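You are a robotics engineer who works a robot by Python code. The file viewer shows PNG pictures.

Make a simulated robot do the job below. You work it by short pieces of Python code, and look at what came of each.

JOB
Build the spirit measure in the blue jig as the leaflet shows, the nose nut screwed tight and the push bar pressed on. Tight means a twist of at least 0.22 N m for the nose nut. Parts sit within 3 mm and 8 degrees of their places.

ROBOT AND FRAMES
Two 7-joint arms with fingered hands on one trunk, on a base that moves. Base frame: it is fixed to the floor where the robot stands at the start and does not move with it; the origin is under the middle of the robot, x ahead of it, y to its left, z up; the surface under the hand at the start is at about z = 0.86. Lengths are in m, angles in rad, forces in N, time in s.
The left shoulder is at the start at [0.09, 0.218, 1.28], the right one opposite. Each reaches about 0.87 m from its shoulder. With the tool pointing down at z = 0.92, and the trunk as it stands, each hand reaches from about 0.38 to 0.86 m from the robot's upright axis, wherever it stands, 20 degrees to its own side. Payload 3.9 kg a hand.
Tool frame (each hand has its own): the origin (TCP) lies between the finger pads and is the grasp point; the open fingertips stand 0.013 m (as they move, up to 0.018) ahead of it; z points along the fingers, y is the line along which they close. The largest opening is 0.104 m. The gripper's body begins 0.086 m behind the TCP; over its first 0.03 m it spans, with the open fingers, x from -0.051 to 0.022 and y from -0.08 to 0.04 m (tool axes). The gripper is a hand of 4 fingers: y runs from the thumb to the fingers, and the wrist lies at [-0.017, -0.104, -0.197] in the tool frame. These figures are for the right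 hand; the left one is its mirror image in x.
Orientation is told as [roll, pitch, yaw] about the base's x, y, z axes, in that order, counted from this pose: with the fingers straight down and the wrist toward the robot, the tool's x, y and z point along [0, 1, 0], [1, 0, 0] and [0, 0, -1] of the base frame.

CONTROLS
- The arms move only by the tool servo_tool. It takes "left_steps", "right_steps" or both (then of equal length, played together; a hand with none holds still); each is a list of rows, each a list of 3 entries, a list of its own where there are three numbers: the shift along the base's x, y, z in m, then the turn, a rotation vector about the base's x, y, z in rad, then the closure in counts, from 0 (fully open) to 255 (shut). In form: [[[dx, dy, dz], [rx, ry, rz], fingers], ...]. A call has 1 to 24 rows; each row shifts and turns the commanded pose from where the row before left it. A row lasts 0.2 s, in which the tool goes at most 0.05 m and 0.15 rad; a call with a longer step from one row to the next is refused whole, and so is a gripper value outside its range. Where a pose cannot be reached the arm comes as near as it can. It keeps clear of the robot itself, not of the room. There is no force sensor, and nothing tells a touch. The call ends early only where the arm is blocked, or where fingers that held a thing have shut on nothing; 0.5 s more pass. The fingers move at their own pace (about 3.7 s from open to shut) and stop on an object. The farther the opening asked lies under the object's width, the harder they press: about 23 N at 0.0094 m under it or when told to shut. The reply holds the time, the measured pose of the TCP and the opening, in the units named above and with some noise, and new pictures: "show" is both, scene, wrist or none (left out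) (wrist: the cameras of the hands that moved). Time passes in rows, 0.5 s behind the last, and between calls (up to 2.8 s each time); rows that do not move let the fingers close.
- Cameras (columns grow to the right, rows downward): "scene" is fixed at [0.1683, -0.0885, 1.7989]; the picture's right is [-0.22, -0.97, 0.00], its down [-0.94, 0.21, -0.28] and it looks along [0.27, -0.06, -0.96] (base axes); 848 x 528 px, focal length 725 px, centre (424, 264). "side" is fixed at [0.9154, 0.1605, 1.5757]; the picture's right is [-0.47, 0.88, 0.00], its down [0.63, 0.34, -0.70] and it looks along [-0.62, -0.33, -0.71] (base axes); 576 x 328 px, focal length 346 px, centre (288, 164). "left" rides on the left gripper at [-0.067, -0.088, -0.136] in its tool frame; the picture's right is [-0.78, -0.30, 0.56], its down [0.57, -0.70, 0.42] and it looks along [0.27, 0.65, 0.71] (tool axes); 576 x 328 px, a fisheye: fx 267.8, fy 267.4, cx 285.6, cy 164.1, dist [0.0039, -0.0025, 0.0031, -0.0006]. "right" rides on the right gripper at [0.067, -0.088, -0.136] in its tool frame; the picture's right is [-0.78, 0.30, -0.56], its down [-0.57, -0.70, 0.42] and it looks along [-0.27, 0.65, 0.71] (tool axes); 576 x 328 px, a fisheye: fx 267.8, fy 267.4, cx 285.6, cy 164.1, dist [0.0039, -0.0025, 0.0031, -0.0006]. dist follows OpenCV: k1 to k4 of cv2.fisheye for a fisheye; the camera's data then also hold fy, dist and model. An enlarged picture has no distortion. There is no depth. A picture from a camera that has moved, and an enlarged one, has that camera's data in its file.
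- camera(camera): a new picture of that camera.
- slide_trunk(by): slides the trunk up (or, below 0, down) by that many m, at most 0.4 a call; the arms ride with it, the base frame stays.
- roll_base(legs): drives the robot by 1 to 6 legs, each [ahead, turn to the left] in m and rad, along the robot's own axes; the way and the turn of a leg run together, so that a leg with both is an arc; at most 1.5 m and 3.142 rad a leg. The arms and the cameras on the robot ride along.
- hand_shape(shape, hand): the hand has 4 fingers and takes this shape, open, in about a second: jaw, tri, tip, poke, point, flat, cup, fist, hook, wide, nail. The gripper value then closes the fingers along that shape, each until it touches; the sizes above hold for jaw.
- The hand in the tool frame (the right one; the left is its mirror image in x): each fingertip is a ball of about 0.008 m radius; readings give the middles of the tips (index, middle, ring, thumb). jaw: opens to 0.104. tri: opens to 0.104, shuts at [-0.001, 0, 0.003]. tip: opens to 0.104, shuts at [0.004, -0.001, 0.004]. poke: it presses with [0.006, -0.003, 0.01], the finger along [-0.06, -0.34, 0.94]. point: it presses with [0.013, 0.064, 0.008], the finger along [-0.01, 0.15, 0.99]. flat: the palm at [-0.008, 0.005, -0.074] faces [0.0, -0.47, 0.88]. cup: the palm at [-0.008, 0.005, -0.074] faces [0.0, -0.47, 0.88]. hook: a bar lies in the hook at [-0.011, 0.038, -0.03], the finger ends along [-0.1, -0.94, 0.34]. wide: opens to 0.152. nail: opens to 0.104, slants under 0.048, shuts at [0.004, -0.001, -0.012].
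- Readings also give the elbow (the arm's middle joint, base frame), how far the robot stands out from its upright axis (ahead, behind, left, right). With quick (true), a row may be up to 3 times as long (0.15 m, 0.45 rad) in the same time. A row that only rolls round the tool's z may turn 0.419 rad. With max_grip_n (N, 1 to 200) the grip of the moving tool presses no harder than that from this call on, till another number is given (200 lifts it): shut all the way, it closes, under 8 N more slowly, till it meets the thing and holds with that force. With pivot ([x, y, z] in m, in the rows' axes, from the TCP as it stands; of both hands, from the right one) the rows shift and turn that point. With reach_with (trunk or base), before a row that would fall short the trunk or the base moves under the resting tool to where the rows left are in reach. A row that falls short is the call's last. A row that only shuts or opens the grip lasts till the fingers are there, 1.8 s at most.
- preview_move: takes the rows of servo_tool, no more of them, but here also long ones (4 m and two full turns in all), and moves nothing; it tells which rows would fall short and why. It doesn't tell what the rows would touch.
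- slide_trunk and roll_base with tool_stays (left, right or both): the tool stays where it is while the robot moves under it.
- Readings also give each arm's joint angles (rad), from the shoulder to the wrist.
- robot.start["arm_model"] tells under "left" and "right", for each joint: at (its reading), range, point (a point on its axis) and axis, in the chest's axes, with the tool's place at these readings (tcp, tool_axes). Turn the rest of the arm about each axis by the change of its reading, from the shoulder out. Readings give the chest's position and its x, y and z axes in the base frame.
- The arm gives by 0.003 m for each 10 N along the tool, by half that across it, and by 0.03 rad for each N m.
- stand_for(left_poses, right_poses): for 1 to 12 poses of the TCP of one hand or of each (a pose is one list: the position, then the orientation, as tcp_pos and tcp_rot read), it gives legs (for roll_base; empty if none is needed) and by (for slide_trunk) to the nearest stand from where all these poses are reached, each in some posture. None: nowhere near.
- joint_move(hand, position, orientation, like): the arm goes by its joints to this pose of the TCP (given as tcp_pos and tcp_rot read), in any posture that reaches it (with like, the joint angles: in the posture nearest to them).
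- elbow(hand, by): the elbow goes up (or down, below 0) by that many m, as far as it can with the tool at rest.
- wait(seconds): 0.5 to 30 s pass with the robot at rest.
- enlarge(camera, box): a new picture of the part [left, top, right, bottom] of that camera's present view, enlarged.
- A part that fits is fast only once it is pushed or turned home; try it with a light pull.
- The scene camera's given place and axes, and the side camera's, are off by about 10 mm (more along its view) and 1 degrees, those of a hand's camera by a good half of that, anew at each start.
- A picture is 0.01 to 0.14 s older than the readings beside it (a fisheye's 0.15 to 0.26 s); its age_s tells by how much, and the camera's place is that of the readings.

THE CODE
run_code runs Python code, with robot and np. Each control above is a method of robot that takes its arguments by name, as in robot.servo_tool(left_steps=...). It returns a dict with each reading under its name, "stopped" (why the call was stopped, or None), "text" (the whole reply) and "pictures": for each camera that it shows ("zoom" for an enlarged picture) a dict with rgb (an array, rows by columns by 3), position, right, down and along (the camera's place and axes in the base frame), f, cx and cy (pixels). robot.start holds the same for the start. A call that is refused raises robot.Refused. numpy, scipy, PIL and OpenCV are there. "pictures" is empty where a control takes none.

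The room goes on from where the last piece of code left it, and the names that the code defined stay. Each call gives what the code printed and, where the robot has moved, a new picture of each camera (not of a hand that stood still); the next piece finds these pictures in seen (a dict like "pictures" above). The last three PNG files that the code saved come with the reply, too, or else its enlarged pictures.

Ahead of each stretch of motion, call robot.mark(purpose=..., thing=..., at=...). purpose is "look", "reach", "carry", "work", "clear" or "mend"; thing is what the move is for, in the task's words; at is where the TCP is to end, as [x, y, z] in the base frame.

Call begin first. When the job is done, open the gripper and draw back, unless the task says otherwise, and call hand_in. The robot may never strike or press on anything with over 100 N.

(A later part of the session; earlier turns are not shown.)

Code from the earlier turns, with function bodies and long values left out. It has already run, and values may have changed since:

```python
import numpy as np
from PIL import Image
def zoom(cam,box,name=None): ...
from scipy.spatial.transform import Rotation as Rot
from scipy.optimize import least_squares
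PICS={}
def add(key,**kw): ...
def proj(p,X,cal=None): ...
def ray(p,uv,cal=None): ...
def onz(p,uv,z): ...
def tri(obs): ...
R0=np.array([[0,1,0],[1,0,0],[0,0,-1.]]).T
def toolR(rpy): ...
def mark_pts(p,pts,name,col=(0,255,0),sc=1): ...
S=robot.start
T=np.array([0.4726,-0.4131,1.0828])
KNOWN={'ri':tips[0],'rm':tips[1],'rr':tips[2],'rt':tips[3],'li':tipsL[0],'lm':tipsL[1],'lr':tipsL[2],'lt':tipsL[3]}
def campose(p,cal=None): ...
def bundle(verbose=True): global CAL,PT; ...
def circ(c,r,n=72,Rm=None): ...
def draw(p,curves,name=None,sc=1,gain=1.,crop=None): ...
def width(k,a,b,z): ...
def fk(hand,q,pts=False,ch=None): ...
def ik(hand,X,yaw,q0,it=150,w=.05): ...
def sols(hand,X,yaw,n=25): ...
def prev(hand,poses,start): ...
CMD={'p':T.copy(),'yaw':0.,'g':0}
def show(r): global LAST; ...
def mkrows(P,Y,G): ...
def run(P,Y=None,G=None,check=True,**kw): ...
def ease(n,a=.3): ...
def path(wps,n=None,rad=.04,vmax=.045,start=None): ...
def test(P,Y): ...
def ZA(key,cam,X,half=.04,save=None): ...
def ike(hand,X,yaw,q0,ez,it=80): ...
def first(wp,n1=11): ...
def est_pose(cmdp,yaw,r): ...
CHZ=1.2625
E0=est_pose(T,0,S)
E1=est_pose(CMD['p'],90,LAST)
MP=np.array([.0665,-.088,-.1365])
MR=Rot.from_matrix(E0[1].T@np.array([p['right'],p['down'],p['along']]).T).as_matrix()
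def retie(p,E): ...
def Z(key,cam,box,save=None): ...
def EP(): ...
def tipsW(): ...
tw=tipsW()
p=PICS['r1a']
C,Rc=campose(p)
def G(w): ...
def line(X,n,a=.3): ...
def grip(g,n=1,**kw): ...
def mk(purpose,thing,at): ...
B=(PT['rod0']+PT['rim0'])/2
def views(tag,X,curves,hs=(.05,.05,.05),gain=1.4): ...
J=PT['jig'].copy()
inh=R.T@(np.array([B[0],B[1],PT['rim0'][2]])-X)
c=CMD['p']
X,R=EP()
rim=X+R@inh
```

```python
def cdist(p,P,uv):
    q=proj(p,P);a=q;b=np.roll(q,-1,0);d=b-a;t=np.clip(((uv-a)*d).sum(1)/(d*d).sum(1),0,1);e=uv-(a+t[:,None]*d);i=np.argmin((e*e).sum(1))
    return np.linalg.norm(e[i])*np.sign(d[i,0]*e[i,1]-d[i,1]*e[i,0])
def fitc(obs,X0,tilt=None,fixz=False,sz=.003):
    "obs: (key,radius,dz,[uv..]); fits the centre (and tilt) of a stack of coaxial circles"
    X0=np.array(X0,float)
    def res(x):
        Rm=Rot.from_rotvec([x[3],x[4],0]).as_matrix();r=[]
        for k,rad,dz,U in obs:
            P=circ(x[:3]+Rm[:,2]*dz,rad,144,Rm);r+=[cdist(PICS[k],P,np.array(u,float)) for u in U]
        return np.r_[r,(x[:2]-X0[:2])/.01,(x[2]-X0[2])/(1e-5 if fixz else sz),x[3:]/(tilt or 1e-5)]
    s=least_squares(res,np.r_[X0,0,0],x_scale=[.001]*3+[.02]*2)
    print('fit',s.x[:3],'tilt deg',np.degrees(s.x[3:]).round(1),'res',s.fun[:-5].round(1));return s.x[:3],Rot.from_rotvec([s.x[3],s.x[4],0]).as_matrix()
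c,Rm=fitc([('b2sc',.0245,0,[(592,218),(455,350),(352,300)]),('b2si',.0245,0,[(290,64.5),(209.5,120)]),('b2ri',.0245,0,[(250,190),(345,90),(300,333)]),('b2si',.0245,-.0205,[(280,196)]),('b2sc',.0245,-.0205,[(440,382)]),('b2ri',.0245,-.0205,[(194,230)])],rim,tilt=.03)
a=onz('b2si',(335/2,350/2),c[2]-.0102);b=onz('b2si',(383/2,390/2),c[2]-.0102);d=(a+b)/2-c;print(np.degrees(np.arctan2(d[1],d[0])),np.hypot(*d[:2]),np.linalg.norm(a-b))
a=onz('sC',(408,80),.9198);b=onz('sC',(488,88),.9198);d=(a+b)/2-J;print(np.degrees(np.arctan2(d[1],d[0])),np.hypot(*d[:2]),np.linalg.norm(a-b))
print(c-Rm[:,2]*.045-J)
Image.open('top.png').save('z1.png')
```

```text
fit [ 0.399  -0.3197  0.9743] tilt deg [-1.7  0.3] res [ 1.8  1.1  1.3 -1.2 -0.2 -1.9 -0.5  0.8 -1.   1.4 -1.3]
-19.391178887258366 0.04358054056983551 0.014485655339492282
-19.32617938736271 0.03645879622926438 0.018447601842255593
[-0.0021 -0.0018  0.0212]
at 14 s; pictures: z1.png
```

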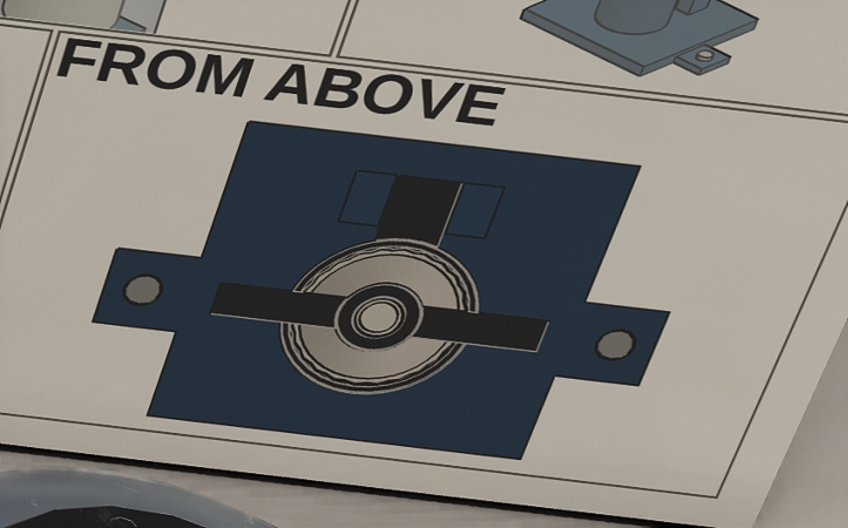

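```python
c0=CMD['p']+[.002,.0011,0]
run([[c0[0],c0[1],z] for z in (.965,.958,.951,.944,.937,.931,.926,.9232)])
rim=np.array([J[0],J[1],.9287])
views('b3',rim-[0,0,.01],[circ(rim,.0245),circ(rim-[0,0,.0205],.0245)],hs=(.05,.05,.06),gain=1.7)
```

```text
t 15.5 stop None cmd [ 0.4029 -0.3172  0.9232] 91.0 err mm [-0.3 -0.1  1.1] rot err [ 0.003  0.003 -0.   ] w 0.0405
  tips [[0.0092, 0.0279, 0.004], [-0.0114, 0.026, 0.0043], [-0.0302, -0.004, -0.0648], [-0.0004, -0.0322, 0.0035]] q [0.194, 1.574, -0.695, 1.733, -0.911, 1.047, 1.417] chest [-0.0004, -0.0006, 1.2625]
at 15 s; pictures: scene, right, side, z1.png, z2.png, z3.png
```

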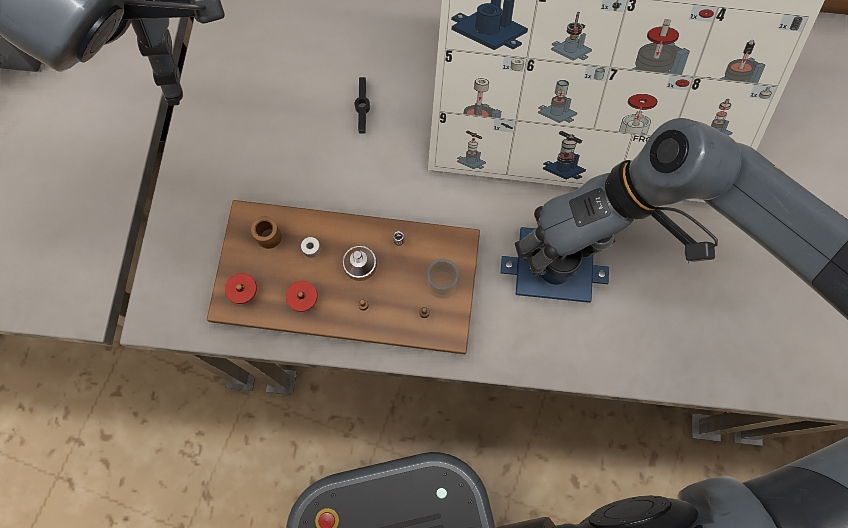

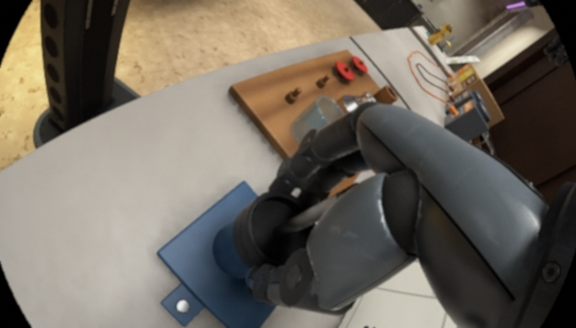

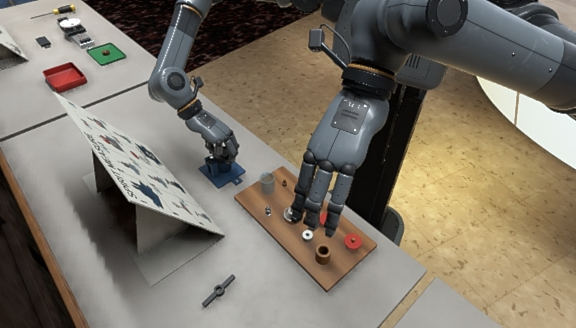

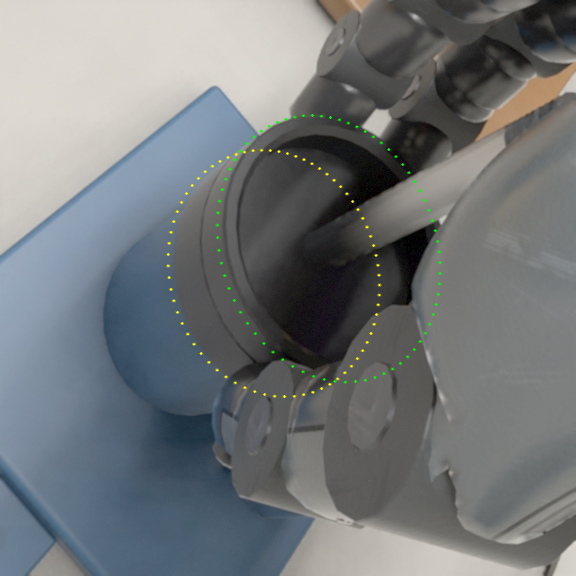

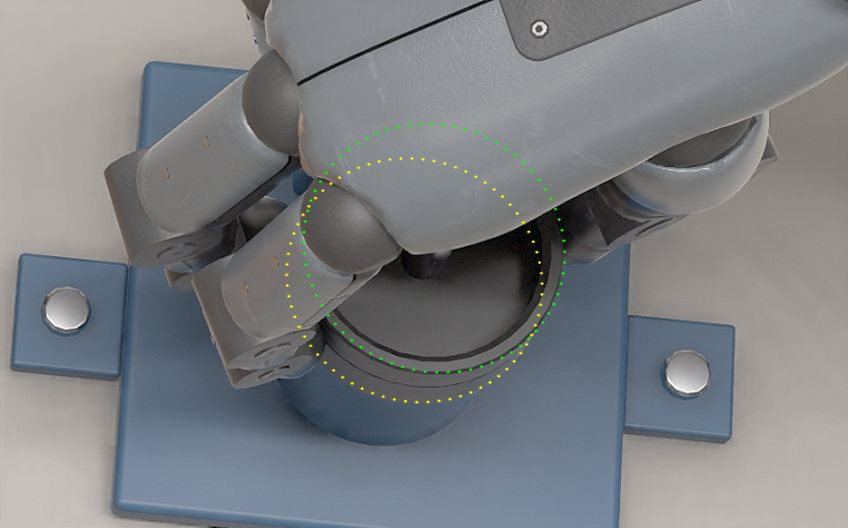

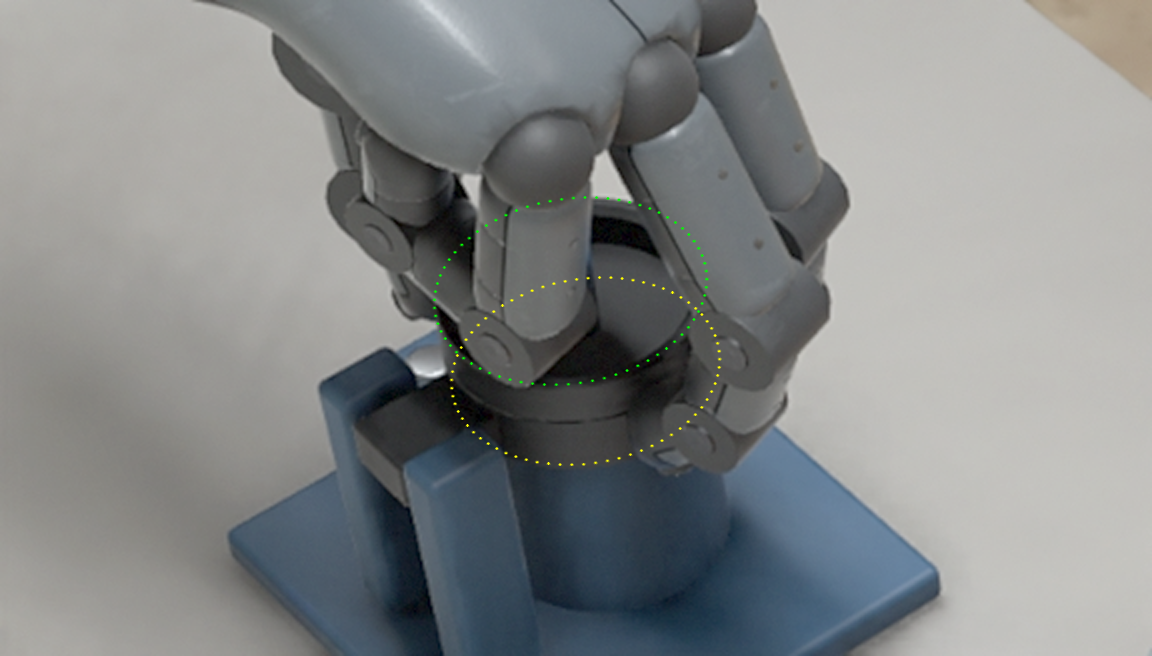

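```python
mk('clear','body of the spirit measure',[J[0],J[1],1.015])
grip(G(.058))
s=PT['seal2'];tgt=np.array([s[0]-.001,s[1]+.0005,.8866])
mk('reach','first red seal',tgt)
c=CMD['p']
run(path([[c[0],c[1],1.022],[.415,-.2,1.0],[tgt[0],tgt[1],.945],tgt],n=18,rad=.03))
views('c1',s,[circ(s,.0203),circ(s-[0,0,.004],.0203),PT['peg2']]+tipsW(),hs=(.05,.045,.05),gain=1.2)
print(EP()[0])
```

```text
t 16.9 stop None cmd [ 0.4029 -0.3172  0.9232] 91.0 err mm [-0.3 -0.3  0.7] rot err [ 0.003  0.003 -0.   ] w 0.0596
  tips [[0.0092, 0.0365, 0.0042], [-0.0111, 0.037, 0.004], [-0.0302, -0.0068, -0.0555], [0.0001, -0.0384, 0.0033]] q [0.194, 1.573, -0.695, 1.733, -0.911, 1.047, 1.417] chest [-0.0004, -0.0006, 1.2624]
t 21.0 stop None cmd [0.4339 0.0163 0.8866] 91.0 err mm [0.8 0.2 0.6] rot err [ 0.001 -0.003 -0.002] w 0.0596
  tips [[0.0101, 0.0367, 0.0032], [-0.0111, 0.037, 0.004], [-0.0296, -0.0066, -0.0538], [0.0001, -0.0384, 0.0033]] q [0.777, 0.784, -1.094, 1.651, -1.613, 0.906, 2.318] chest [-0.0005, -0.0006, 1.2624]
[0.4343 0.0171 0.887 ]
at 21 s; pictures: scene, right, side, z1.png, z2.png, z3.png
```

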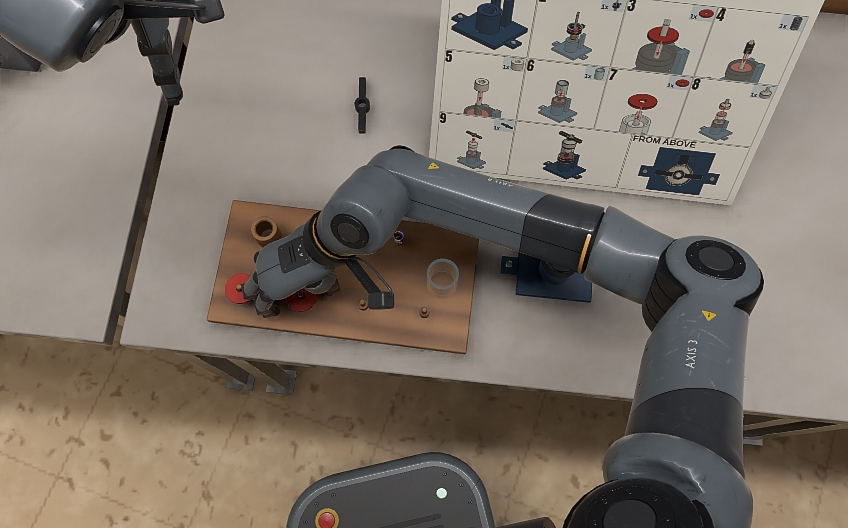

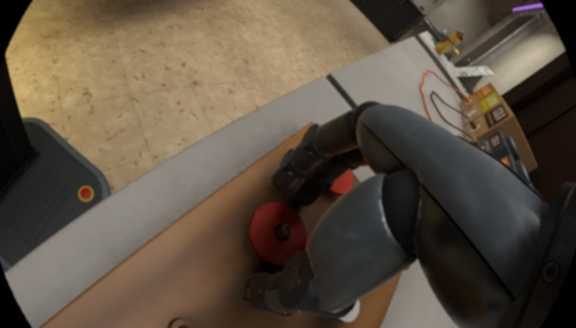

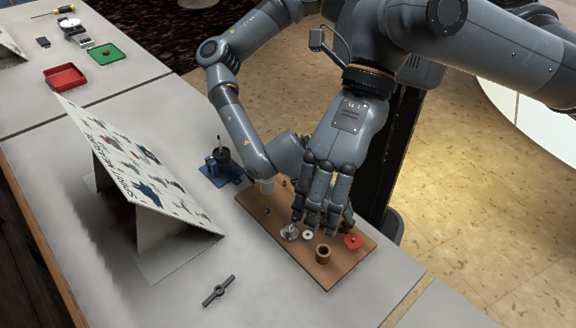

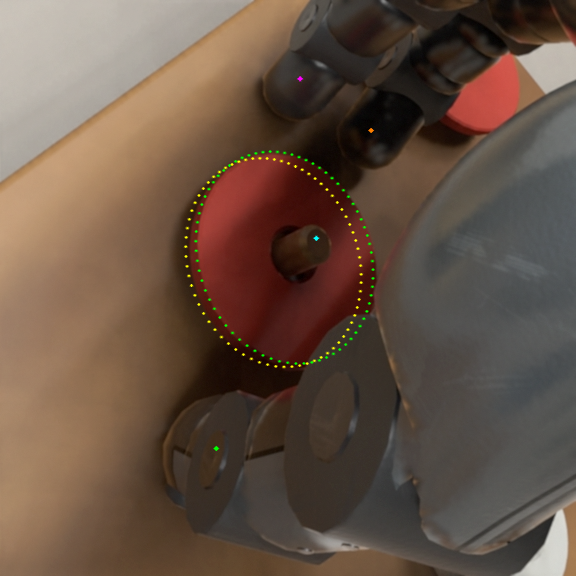

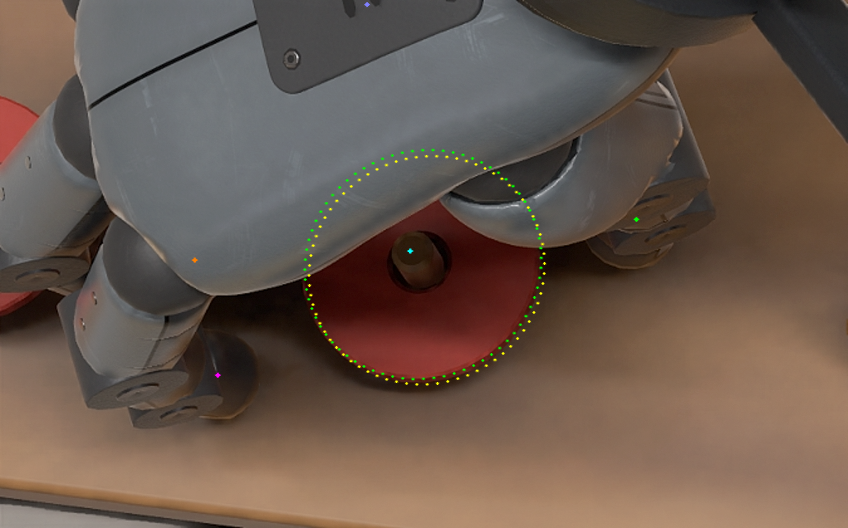

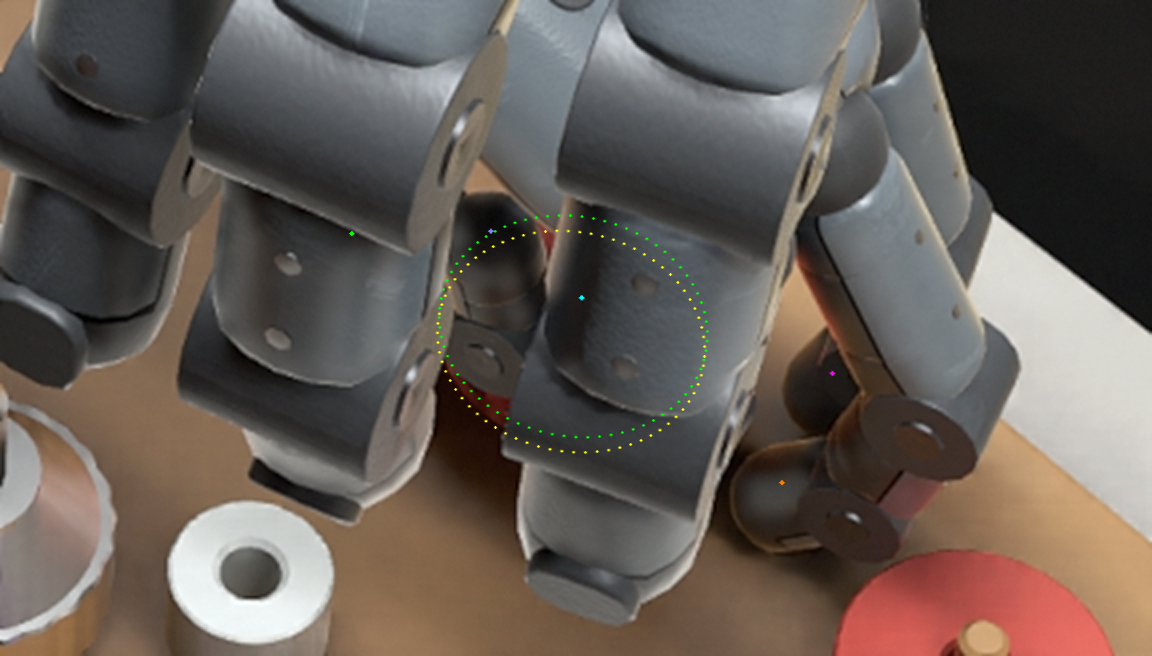

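```python
tw=tipsW()
def ball(p,X,r=.008):
    C,R=campose(PICS[p]);n=(X-C)/np.linalg.norm(X-C);a=np.cross(n,[0,0,1]);a/=np.linalg.norm(a);return circ(X,r,36,np.array([a,np.cross(n,a),n]).T)
draw('c1si',[ball('c1si',t) for t in tw]+[circ(PT['sleeve'],.0122),circ(PT['seal1'],.0203)],'z1.png',sc=4,gain=1.8,crop=(330,140,576,328))
draw('c1ri',[ball('c1ri',t) for t in tw]+[circ(s,.0203),circ(s-[0,0,.003],.0203)],'z2.png',sc=2,gain=1.8,crop=(130,20,450,520))
draw('c1sc',[ball('c1sc',t) for t in tw]+[circ(s,.0203)],'z3.png',sc=2,gain=1.8,crop=(130,130,720,450));
print(tw)
```

```text
[array([0.4236, 0.0536, 0.8839]), array([0.4448, 0.0542, 0.8831]), array([0.464 , 0.0107, 0.9407]), array([ 0.4348, -0.0213,  0.8836])]
at 21 s; pictures: z1.png, z2.png, z3.png
```

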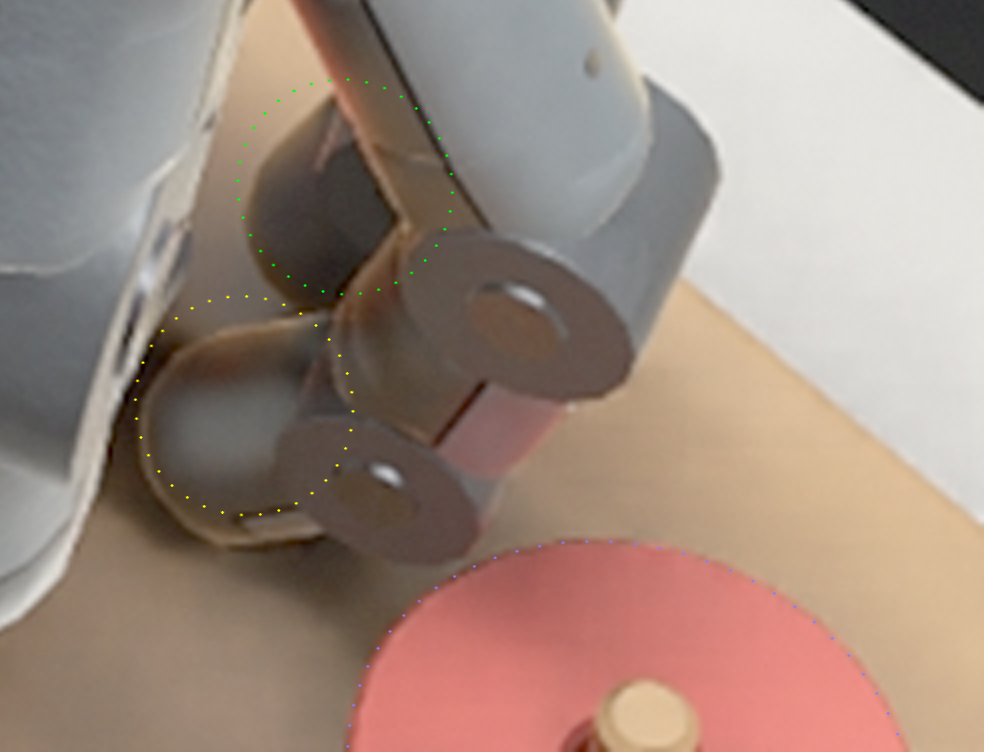

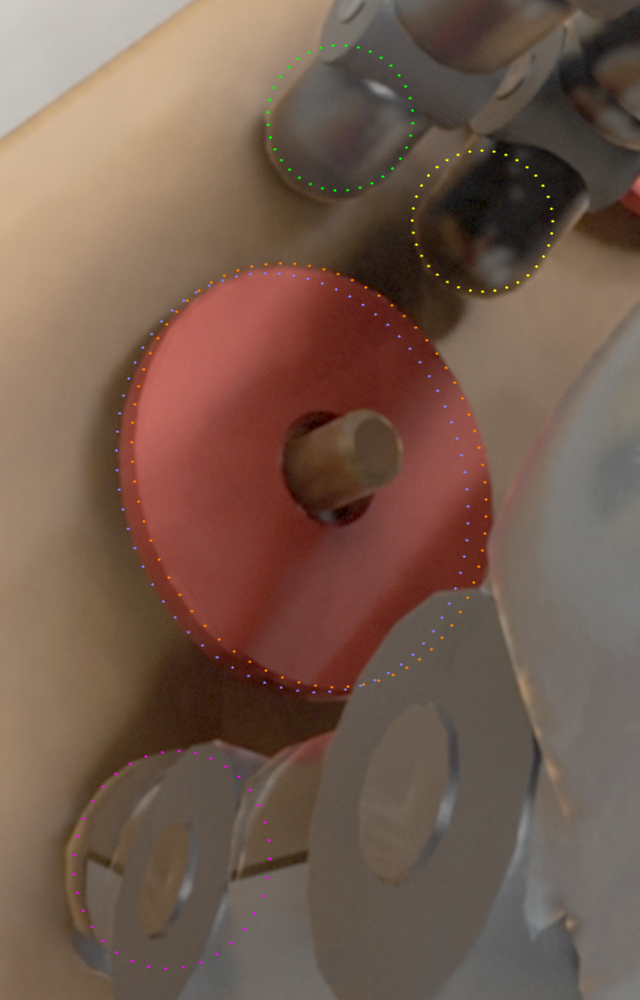

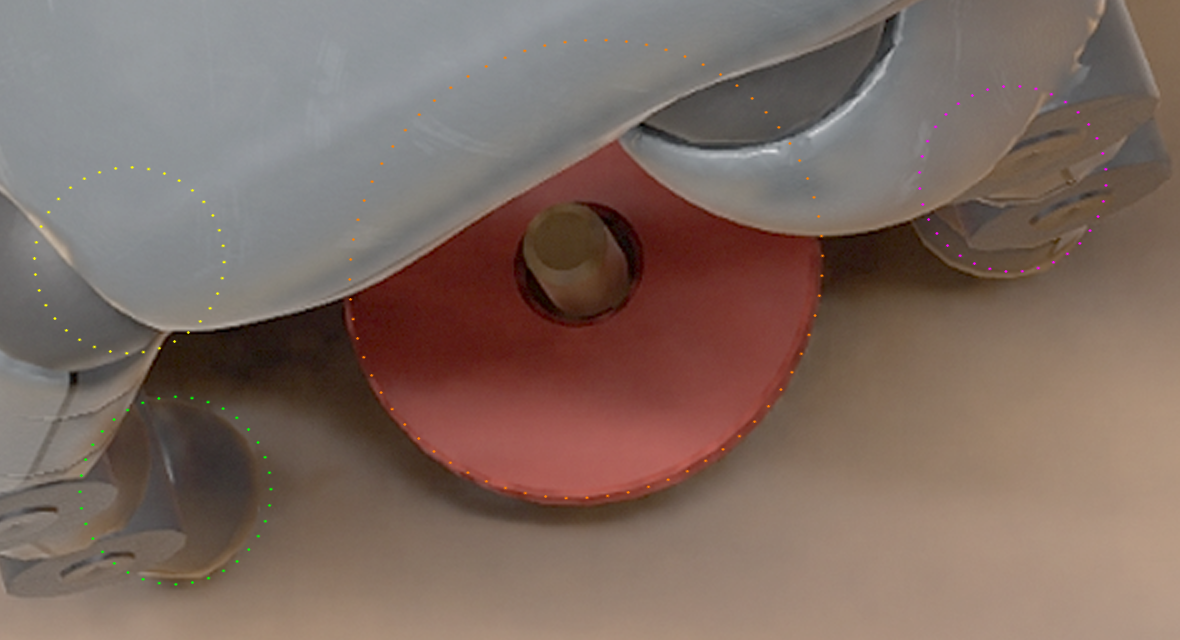

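```python
c=CMD['p']+[-.0004,-.0008,.0007]
run([c,c],G=[G(.054),255],check=False,max_grip_n=8)
views('c2',s,[circ(s,.0203),circ(s-[0,0,.003],.0203),PT['peg2']],hs=(.04,.04,.05),gain=1.5)
ROD=np.array([J[0],J[1],.9904])
p=ZA('c2rod','side',ROD-[0,0,.04],.06);draw(p,[circ([J[0],J[1],.9287],.0245),circ(ROD,.003,12)],'z3.png',sc=2,gain=1.5);
```

```text
t 22.5 stop None cmd [0.4335 0.0155 0.8873] 91.0 err mm [-0.6  1.3 -0.8] rot err [ 0.001 -0.003 -0.002] w 0.0343
  tips [[0.0095, 0.0241, 0.0038], [-0.0114, 0.024, 0.0036], [-0.0302, -0.0061, -0.0627], [-0.0003, -0.0254, 0.0024]] q [0.775, 0.787, -1.094, 1.655, -1.614, 0.906, 2.318] chest [-0.0004, -0.0007, 1.2625]
at 22 s; pictures: scene, right, side, z1.png, z2.png, z3.png
```

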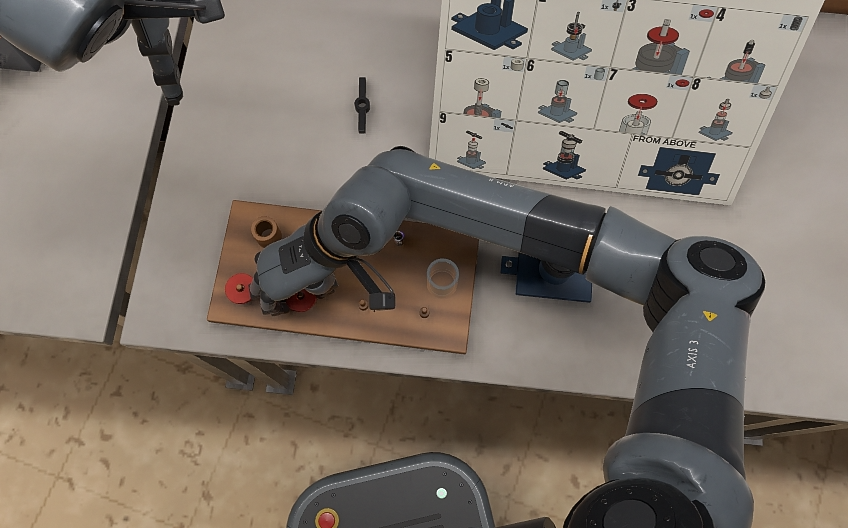

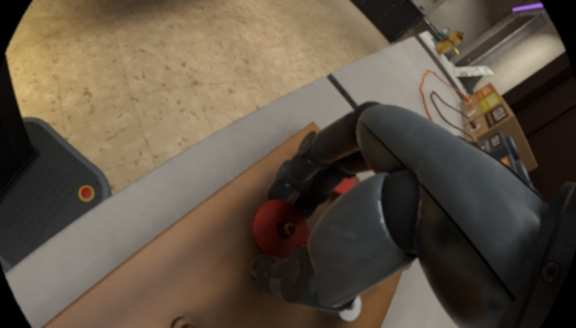

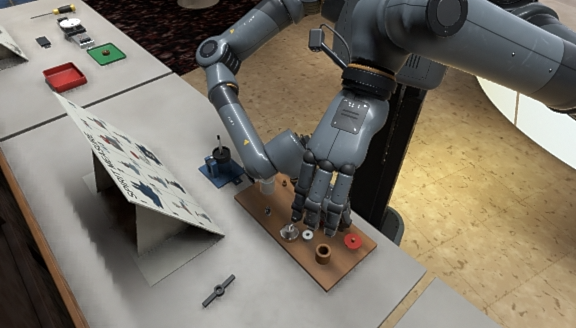

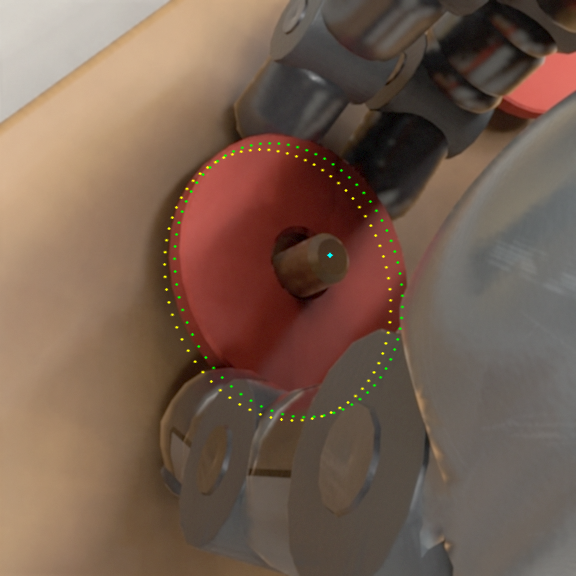

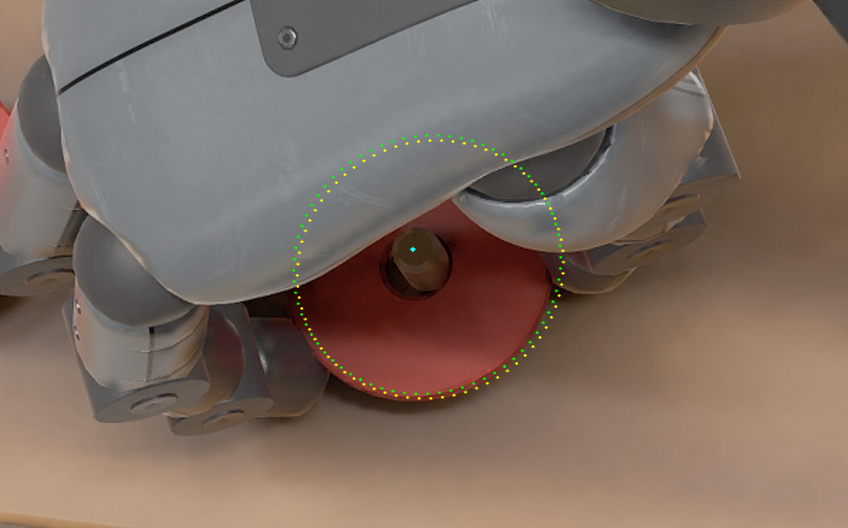

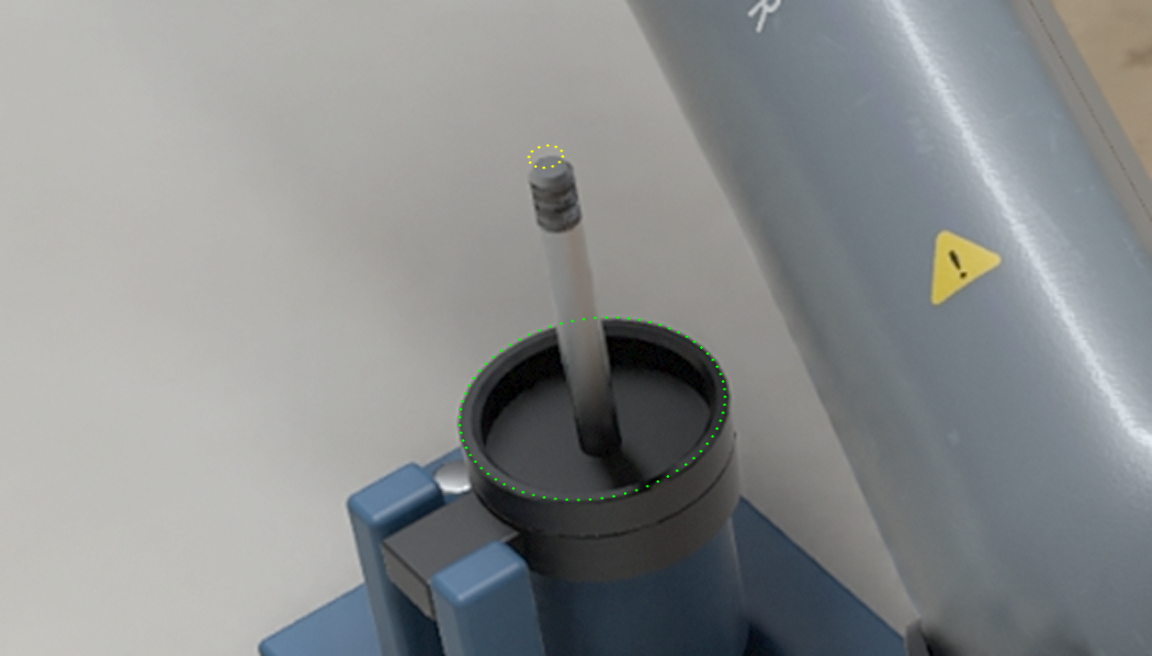

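```python
add('c2rod',rod=(275,82.5))
mk('carry','first red seal',[J[0],J[1],.942])
c=CMD['p']
P=np.vstack([[c+[0,0,.004],c+[0,0,.013]],path([[c[0],c[1],.95],[.408,-.25,1.028],[J[0]+.0005,J[1]+.001,1.026]],n=13,rad=.04,start=c+[0,0,.02])])
run(P)
X,R=EP();sc=X+R@np.array([-.0005,-.0005,.002]);print(X,sc)
views('c3',sc-[0,0,.02],[circ(sc,.0203),circ(sc,.0055,24),circ(ROD,.003,12),circ([J[0],J[1],.9287],.0245)],hs=(.045,.045,.06),gain=1.6)
```

```text
t 25.8 stop None cmd [ 0.4014 -0.3183  1.026 ] 91.0 err mm [-1.5 -0.7 -0.6] rot err [-0.001 -0.005 -0.002] w 0.0344
  tips [[0.0095, 0.0241, 0.0038], [-0.0114, 0.024, 0.0036], [-0.0304, -0.0045, -0.0642], [-0.0004, -0.0256, 0.0017]] q [0.108, 1.829, -0.501, 1.857, -0.691, 1.112, 1.431] chest [-0.0006, -0.0006, 1.263]
[ 0.3997 -0.3183  1.0248] [ 0.4003 -0.3188  1.0228]
at 26 s; pictures: scene, right, side, z1.png, z2.png, z3.png
```

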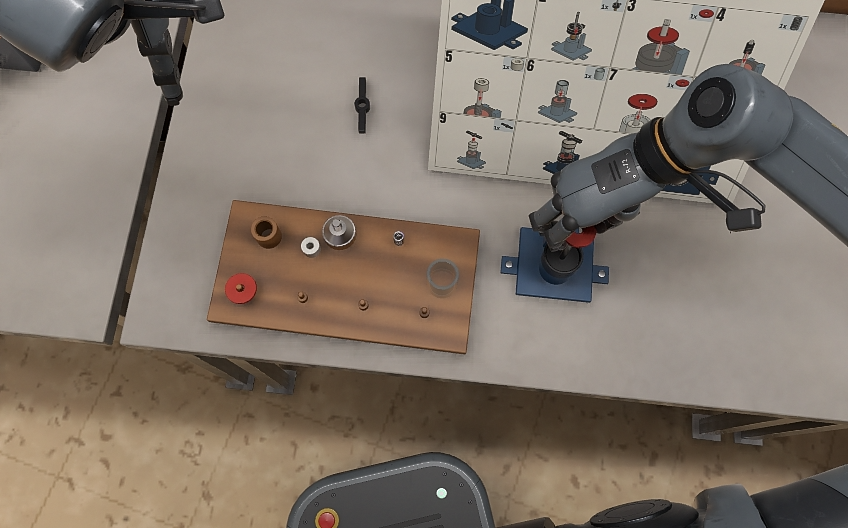

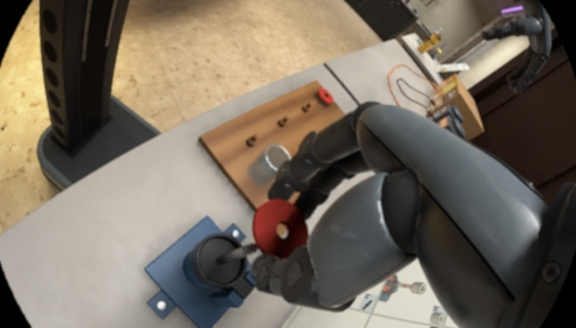

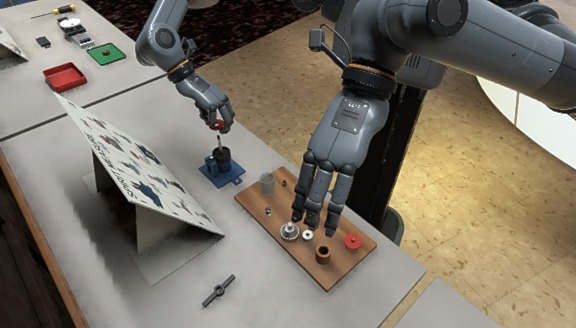

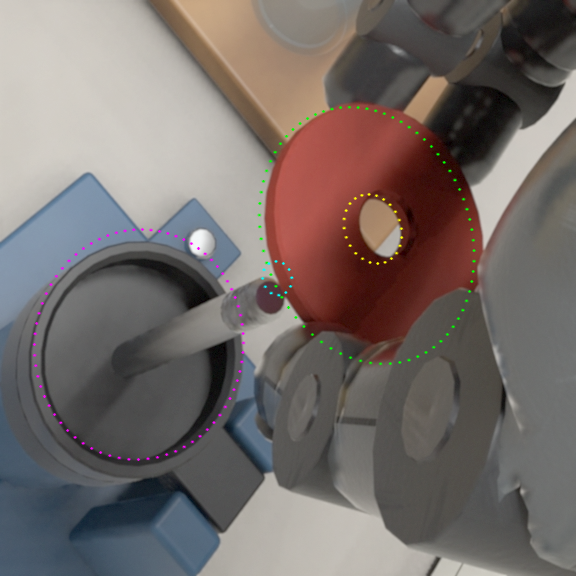

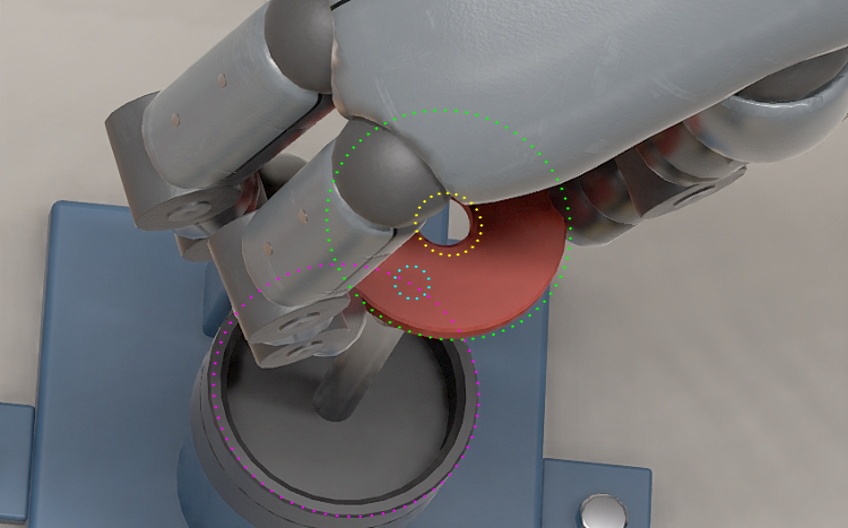

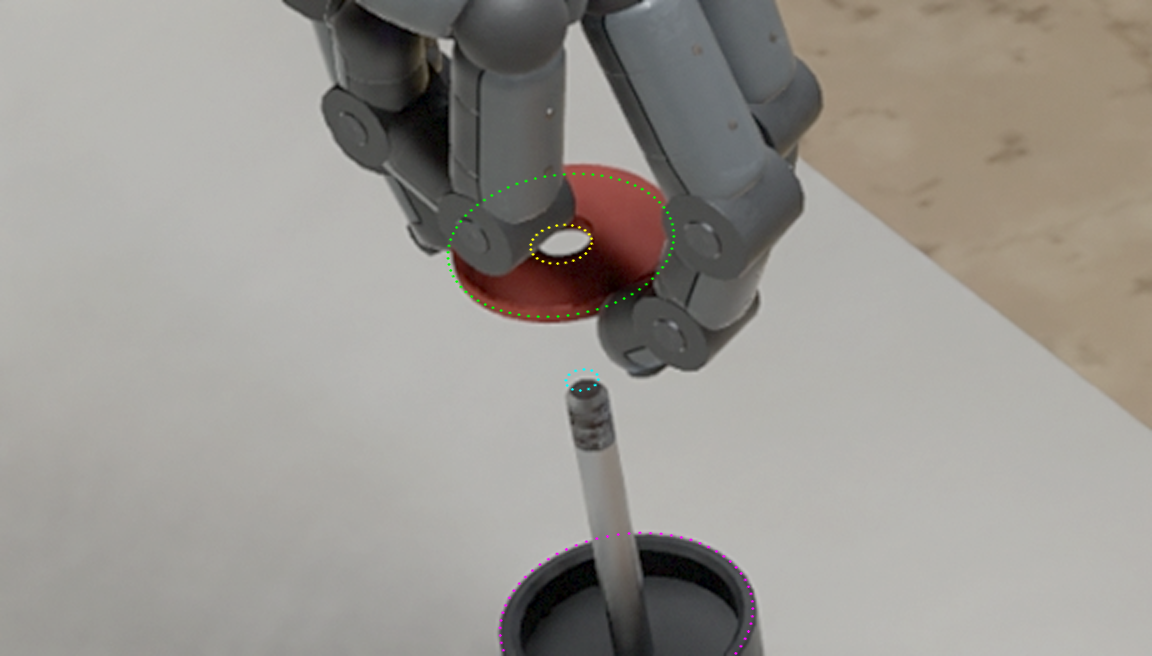

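```python
views('c4',sc-[0,0,.02],[circ(sc,.0203),circ(sc,.0055,24),circ(ROD,.003,12),circ([J[0],J[1],.9287],.0245)],hs=(.045,.045,.06),gain=1.6)
print([PICS[k]['age_s'] for k in('c3ri','c4ri','c4sc')],PICS['c3ri']['raw'][0],PICS['c4ri']['raw'][0],PICS['c4ri']['position'])
```

```text
[0.199, 0.199, 0.091] [ 0.3357 -0.4083  1.1622] [ 0.3357 -0.4083  1.1622] [ 0.3346 -0.4079  1.1609]
at 26 s; pictures: z1.png, z2.png, z3.png
```

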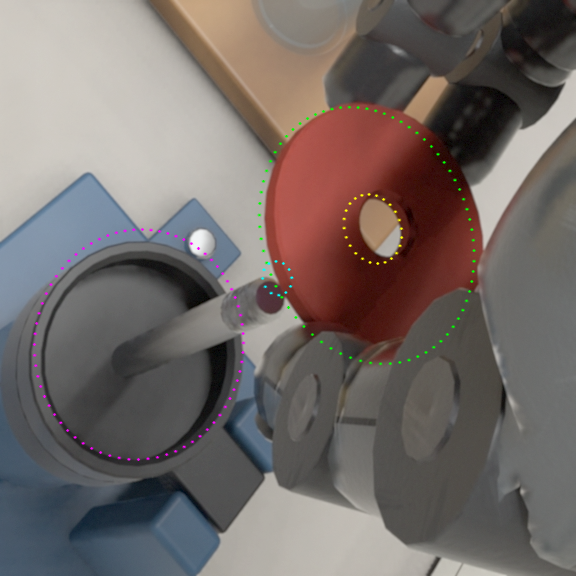

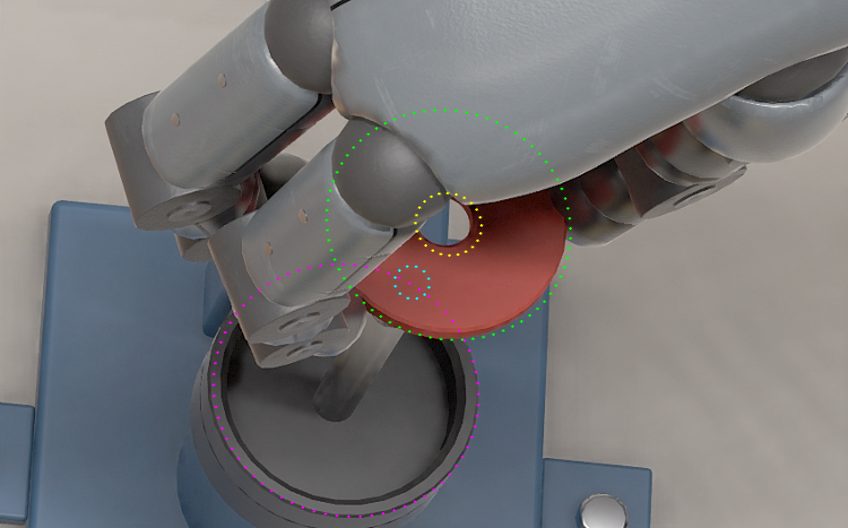

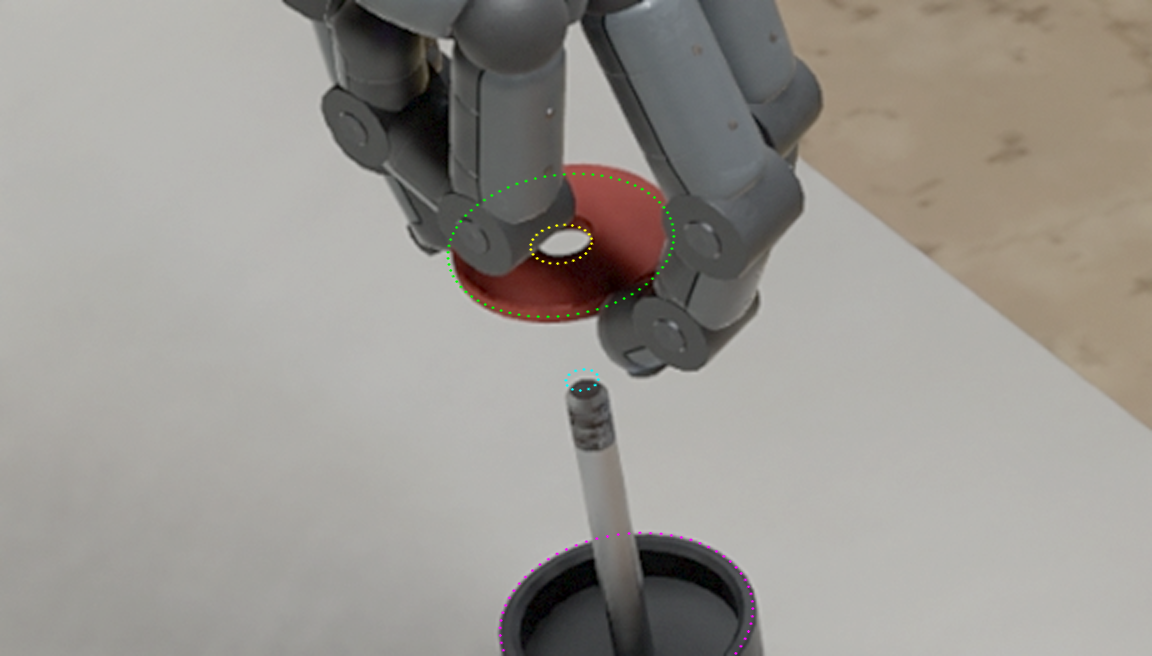

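```python
def settle():show(robot.wait(seconds=.5))
settle()
X,R=EP();sc=X+R@np.array([-.0005,-.0005,.001]);print(X,sc)
views('c4',sc-[0,0,.02],[circ(sc,.0203),circ(sc,.0055,24),circ(ROD,.003,12),circ([J[0],J[1],.9287],.0245)],hs=(.045,.045,.06),gain=1.6)
```

```text
t 26.3 stop None cmd [ 0.4014 -0.3183  1.026 ] 91.0 err mm [-1.5 -0.3 -0.6] rot err [ 0.001 -0.003 -0.002] w 0.0344
  tips [[0.0095, 0.0241, 0.0038], [-0.0114, 0.024, 0.0036], [-0.0304, -0.0045, -0.0642], [-0.0004, -0.0256, 0.0017]] q [0.11, 1.827, -0.501, 1.857, -0.695, 1.112, 1.435] chest [-0.0005, -0.0006, 1.263]
[ 0.3999 -0.318   1.0247] [ 0.4004 -0.3185  1.0237]
at 26 s; pictures: scene, side, z1.png, z2.png, z3.png
```

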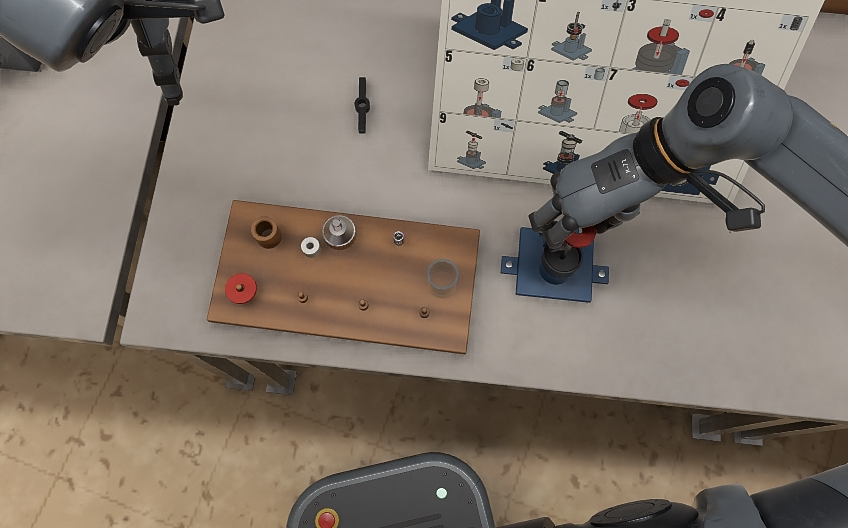

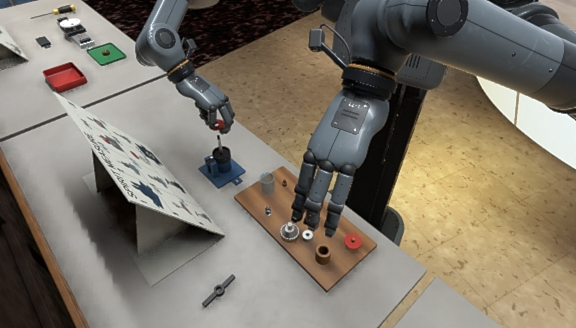

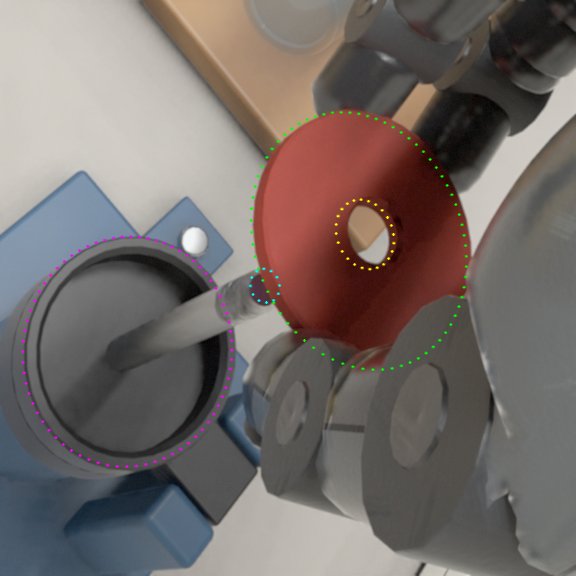

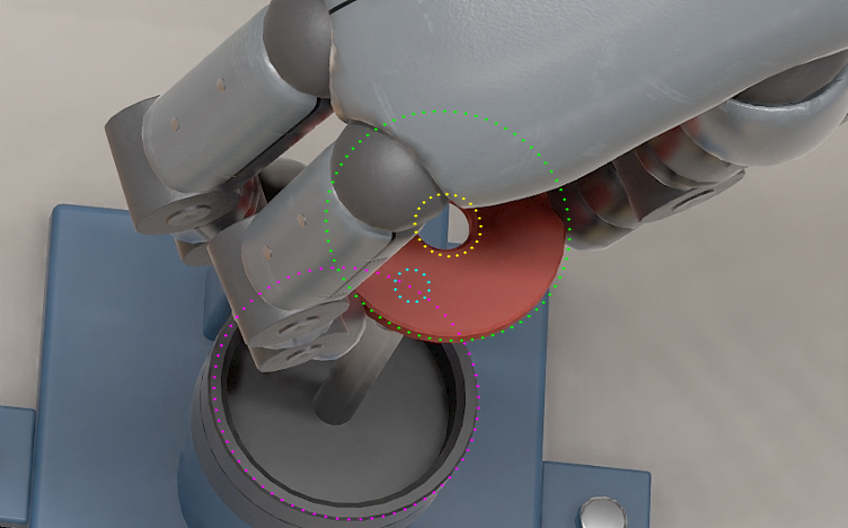

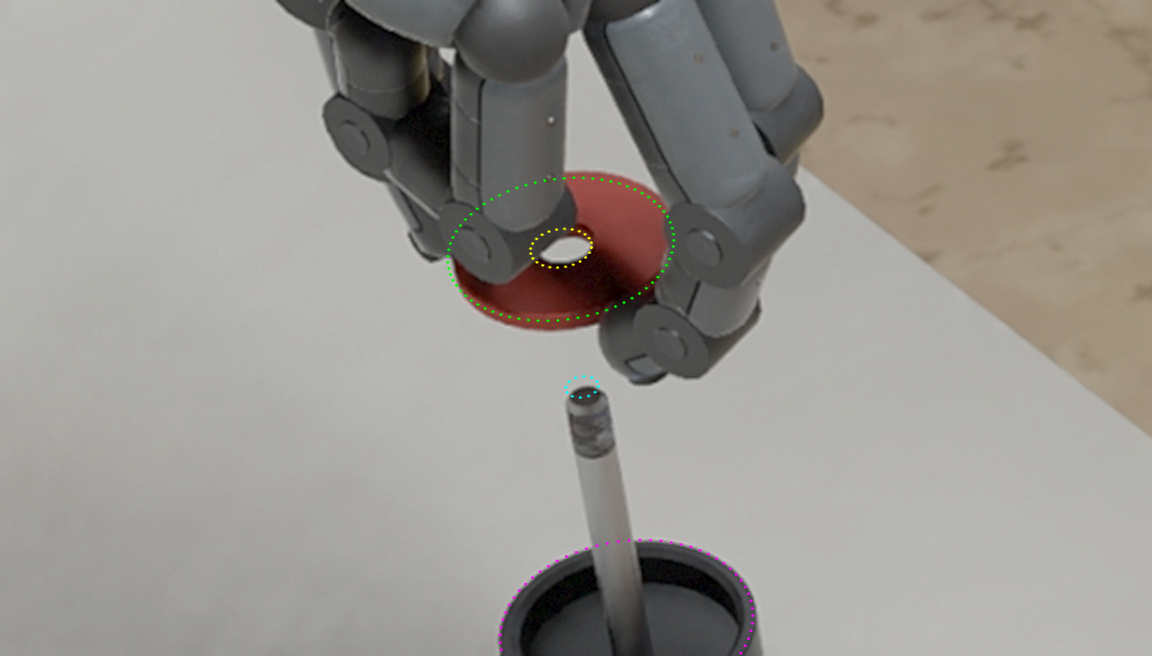

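```python
h,e=tri([('c4sc',(443.5,225)),('c4si',(282.5,125)),('c4ri',(368,235))]);print('hole',h,e,tri([('c4sc',(443.5,225)),('c4si',(282.5,125))]))
rt,e=tri([('c4si',(293,198)),('c4ri',(260,289))]);print('rod top',rt,e)
rimc,_=fitc([('c4sc',.0247,0,[(208,385),(478,400),(350,520)]),('c2rod',.0247,0,[(229.5,212),(365,197),(300,159.5),(290,250.5)]),('c4ri',.0247,0,[(22,360),(234,340),(135,236),(120,466)])],[J[0],J[1],.9287])
c,Rm=fitc([('c4sc',.02,0,[(565,225),(450,336),(530,300)]),('c4si',.02,0,[(290,86),(272,158),(235,143)]),('c4ri',.02,0,[(263,215),(345,110),(470,255),(300,322)])],sc,tilt=.1)
print(onz('c4sc',(333,405),.921))
```

```text
hole [ 0.4007 -0.3179  1.0235] [np.float64(0.09), np.float64(0.41), np.float64(0.48)] (array([ 0.4006, -0.3177,  1.0237]), [np.float64(0.11), np.float64(0.11)])
rod top [ 0.4009 -0.3191  0.9881] [np.float64(0.27), np.float64(0.27)]
fit [ 0.4011 -0.3188  0.9285] tilt deg [-0. -0.] res [ 2.4  1.  -0.5  0.6  1.3  0.1 -1.   1.5  0.7 -1.   0.1]
fit [ 0.4009 -0.3177  1.0249] tilt deg [-0.3  0.9] res [ 0.3  1.2 -4.4  1.5 -1.4 -3.5 -0.9 -0.6 -1.1  2.1]
[ 0.4011 -0.3182  0.921 ]
at 26 s; pictures: none, as the robot has not moved
```

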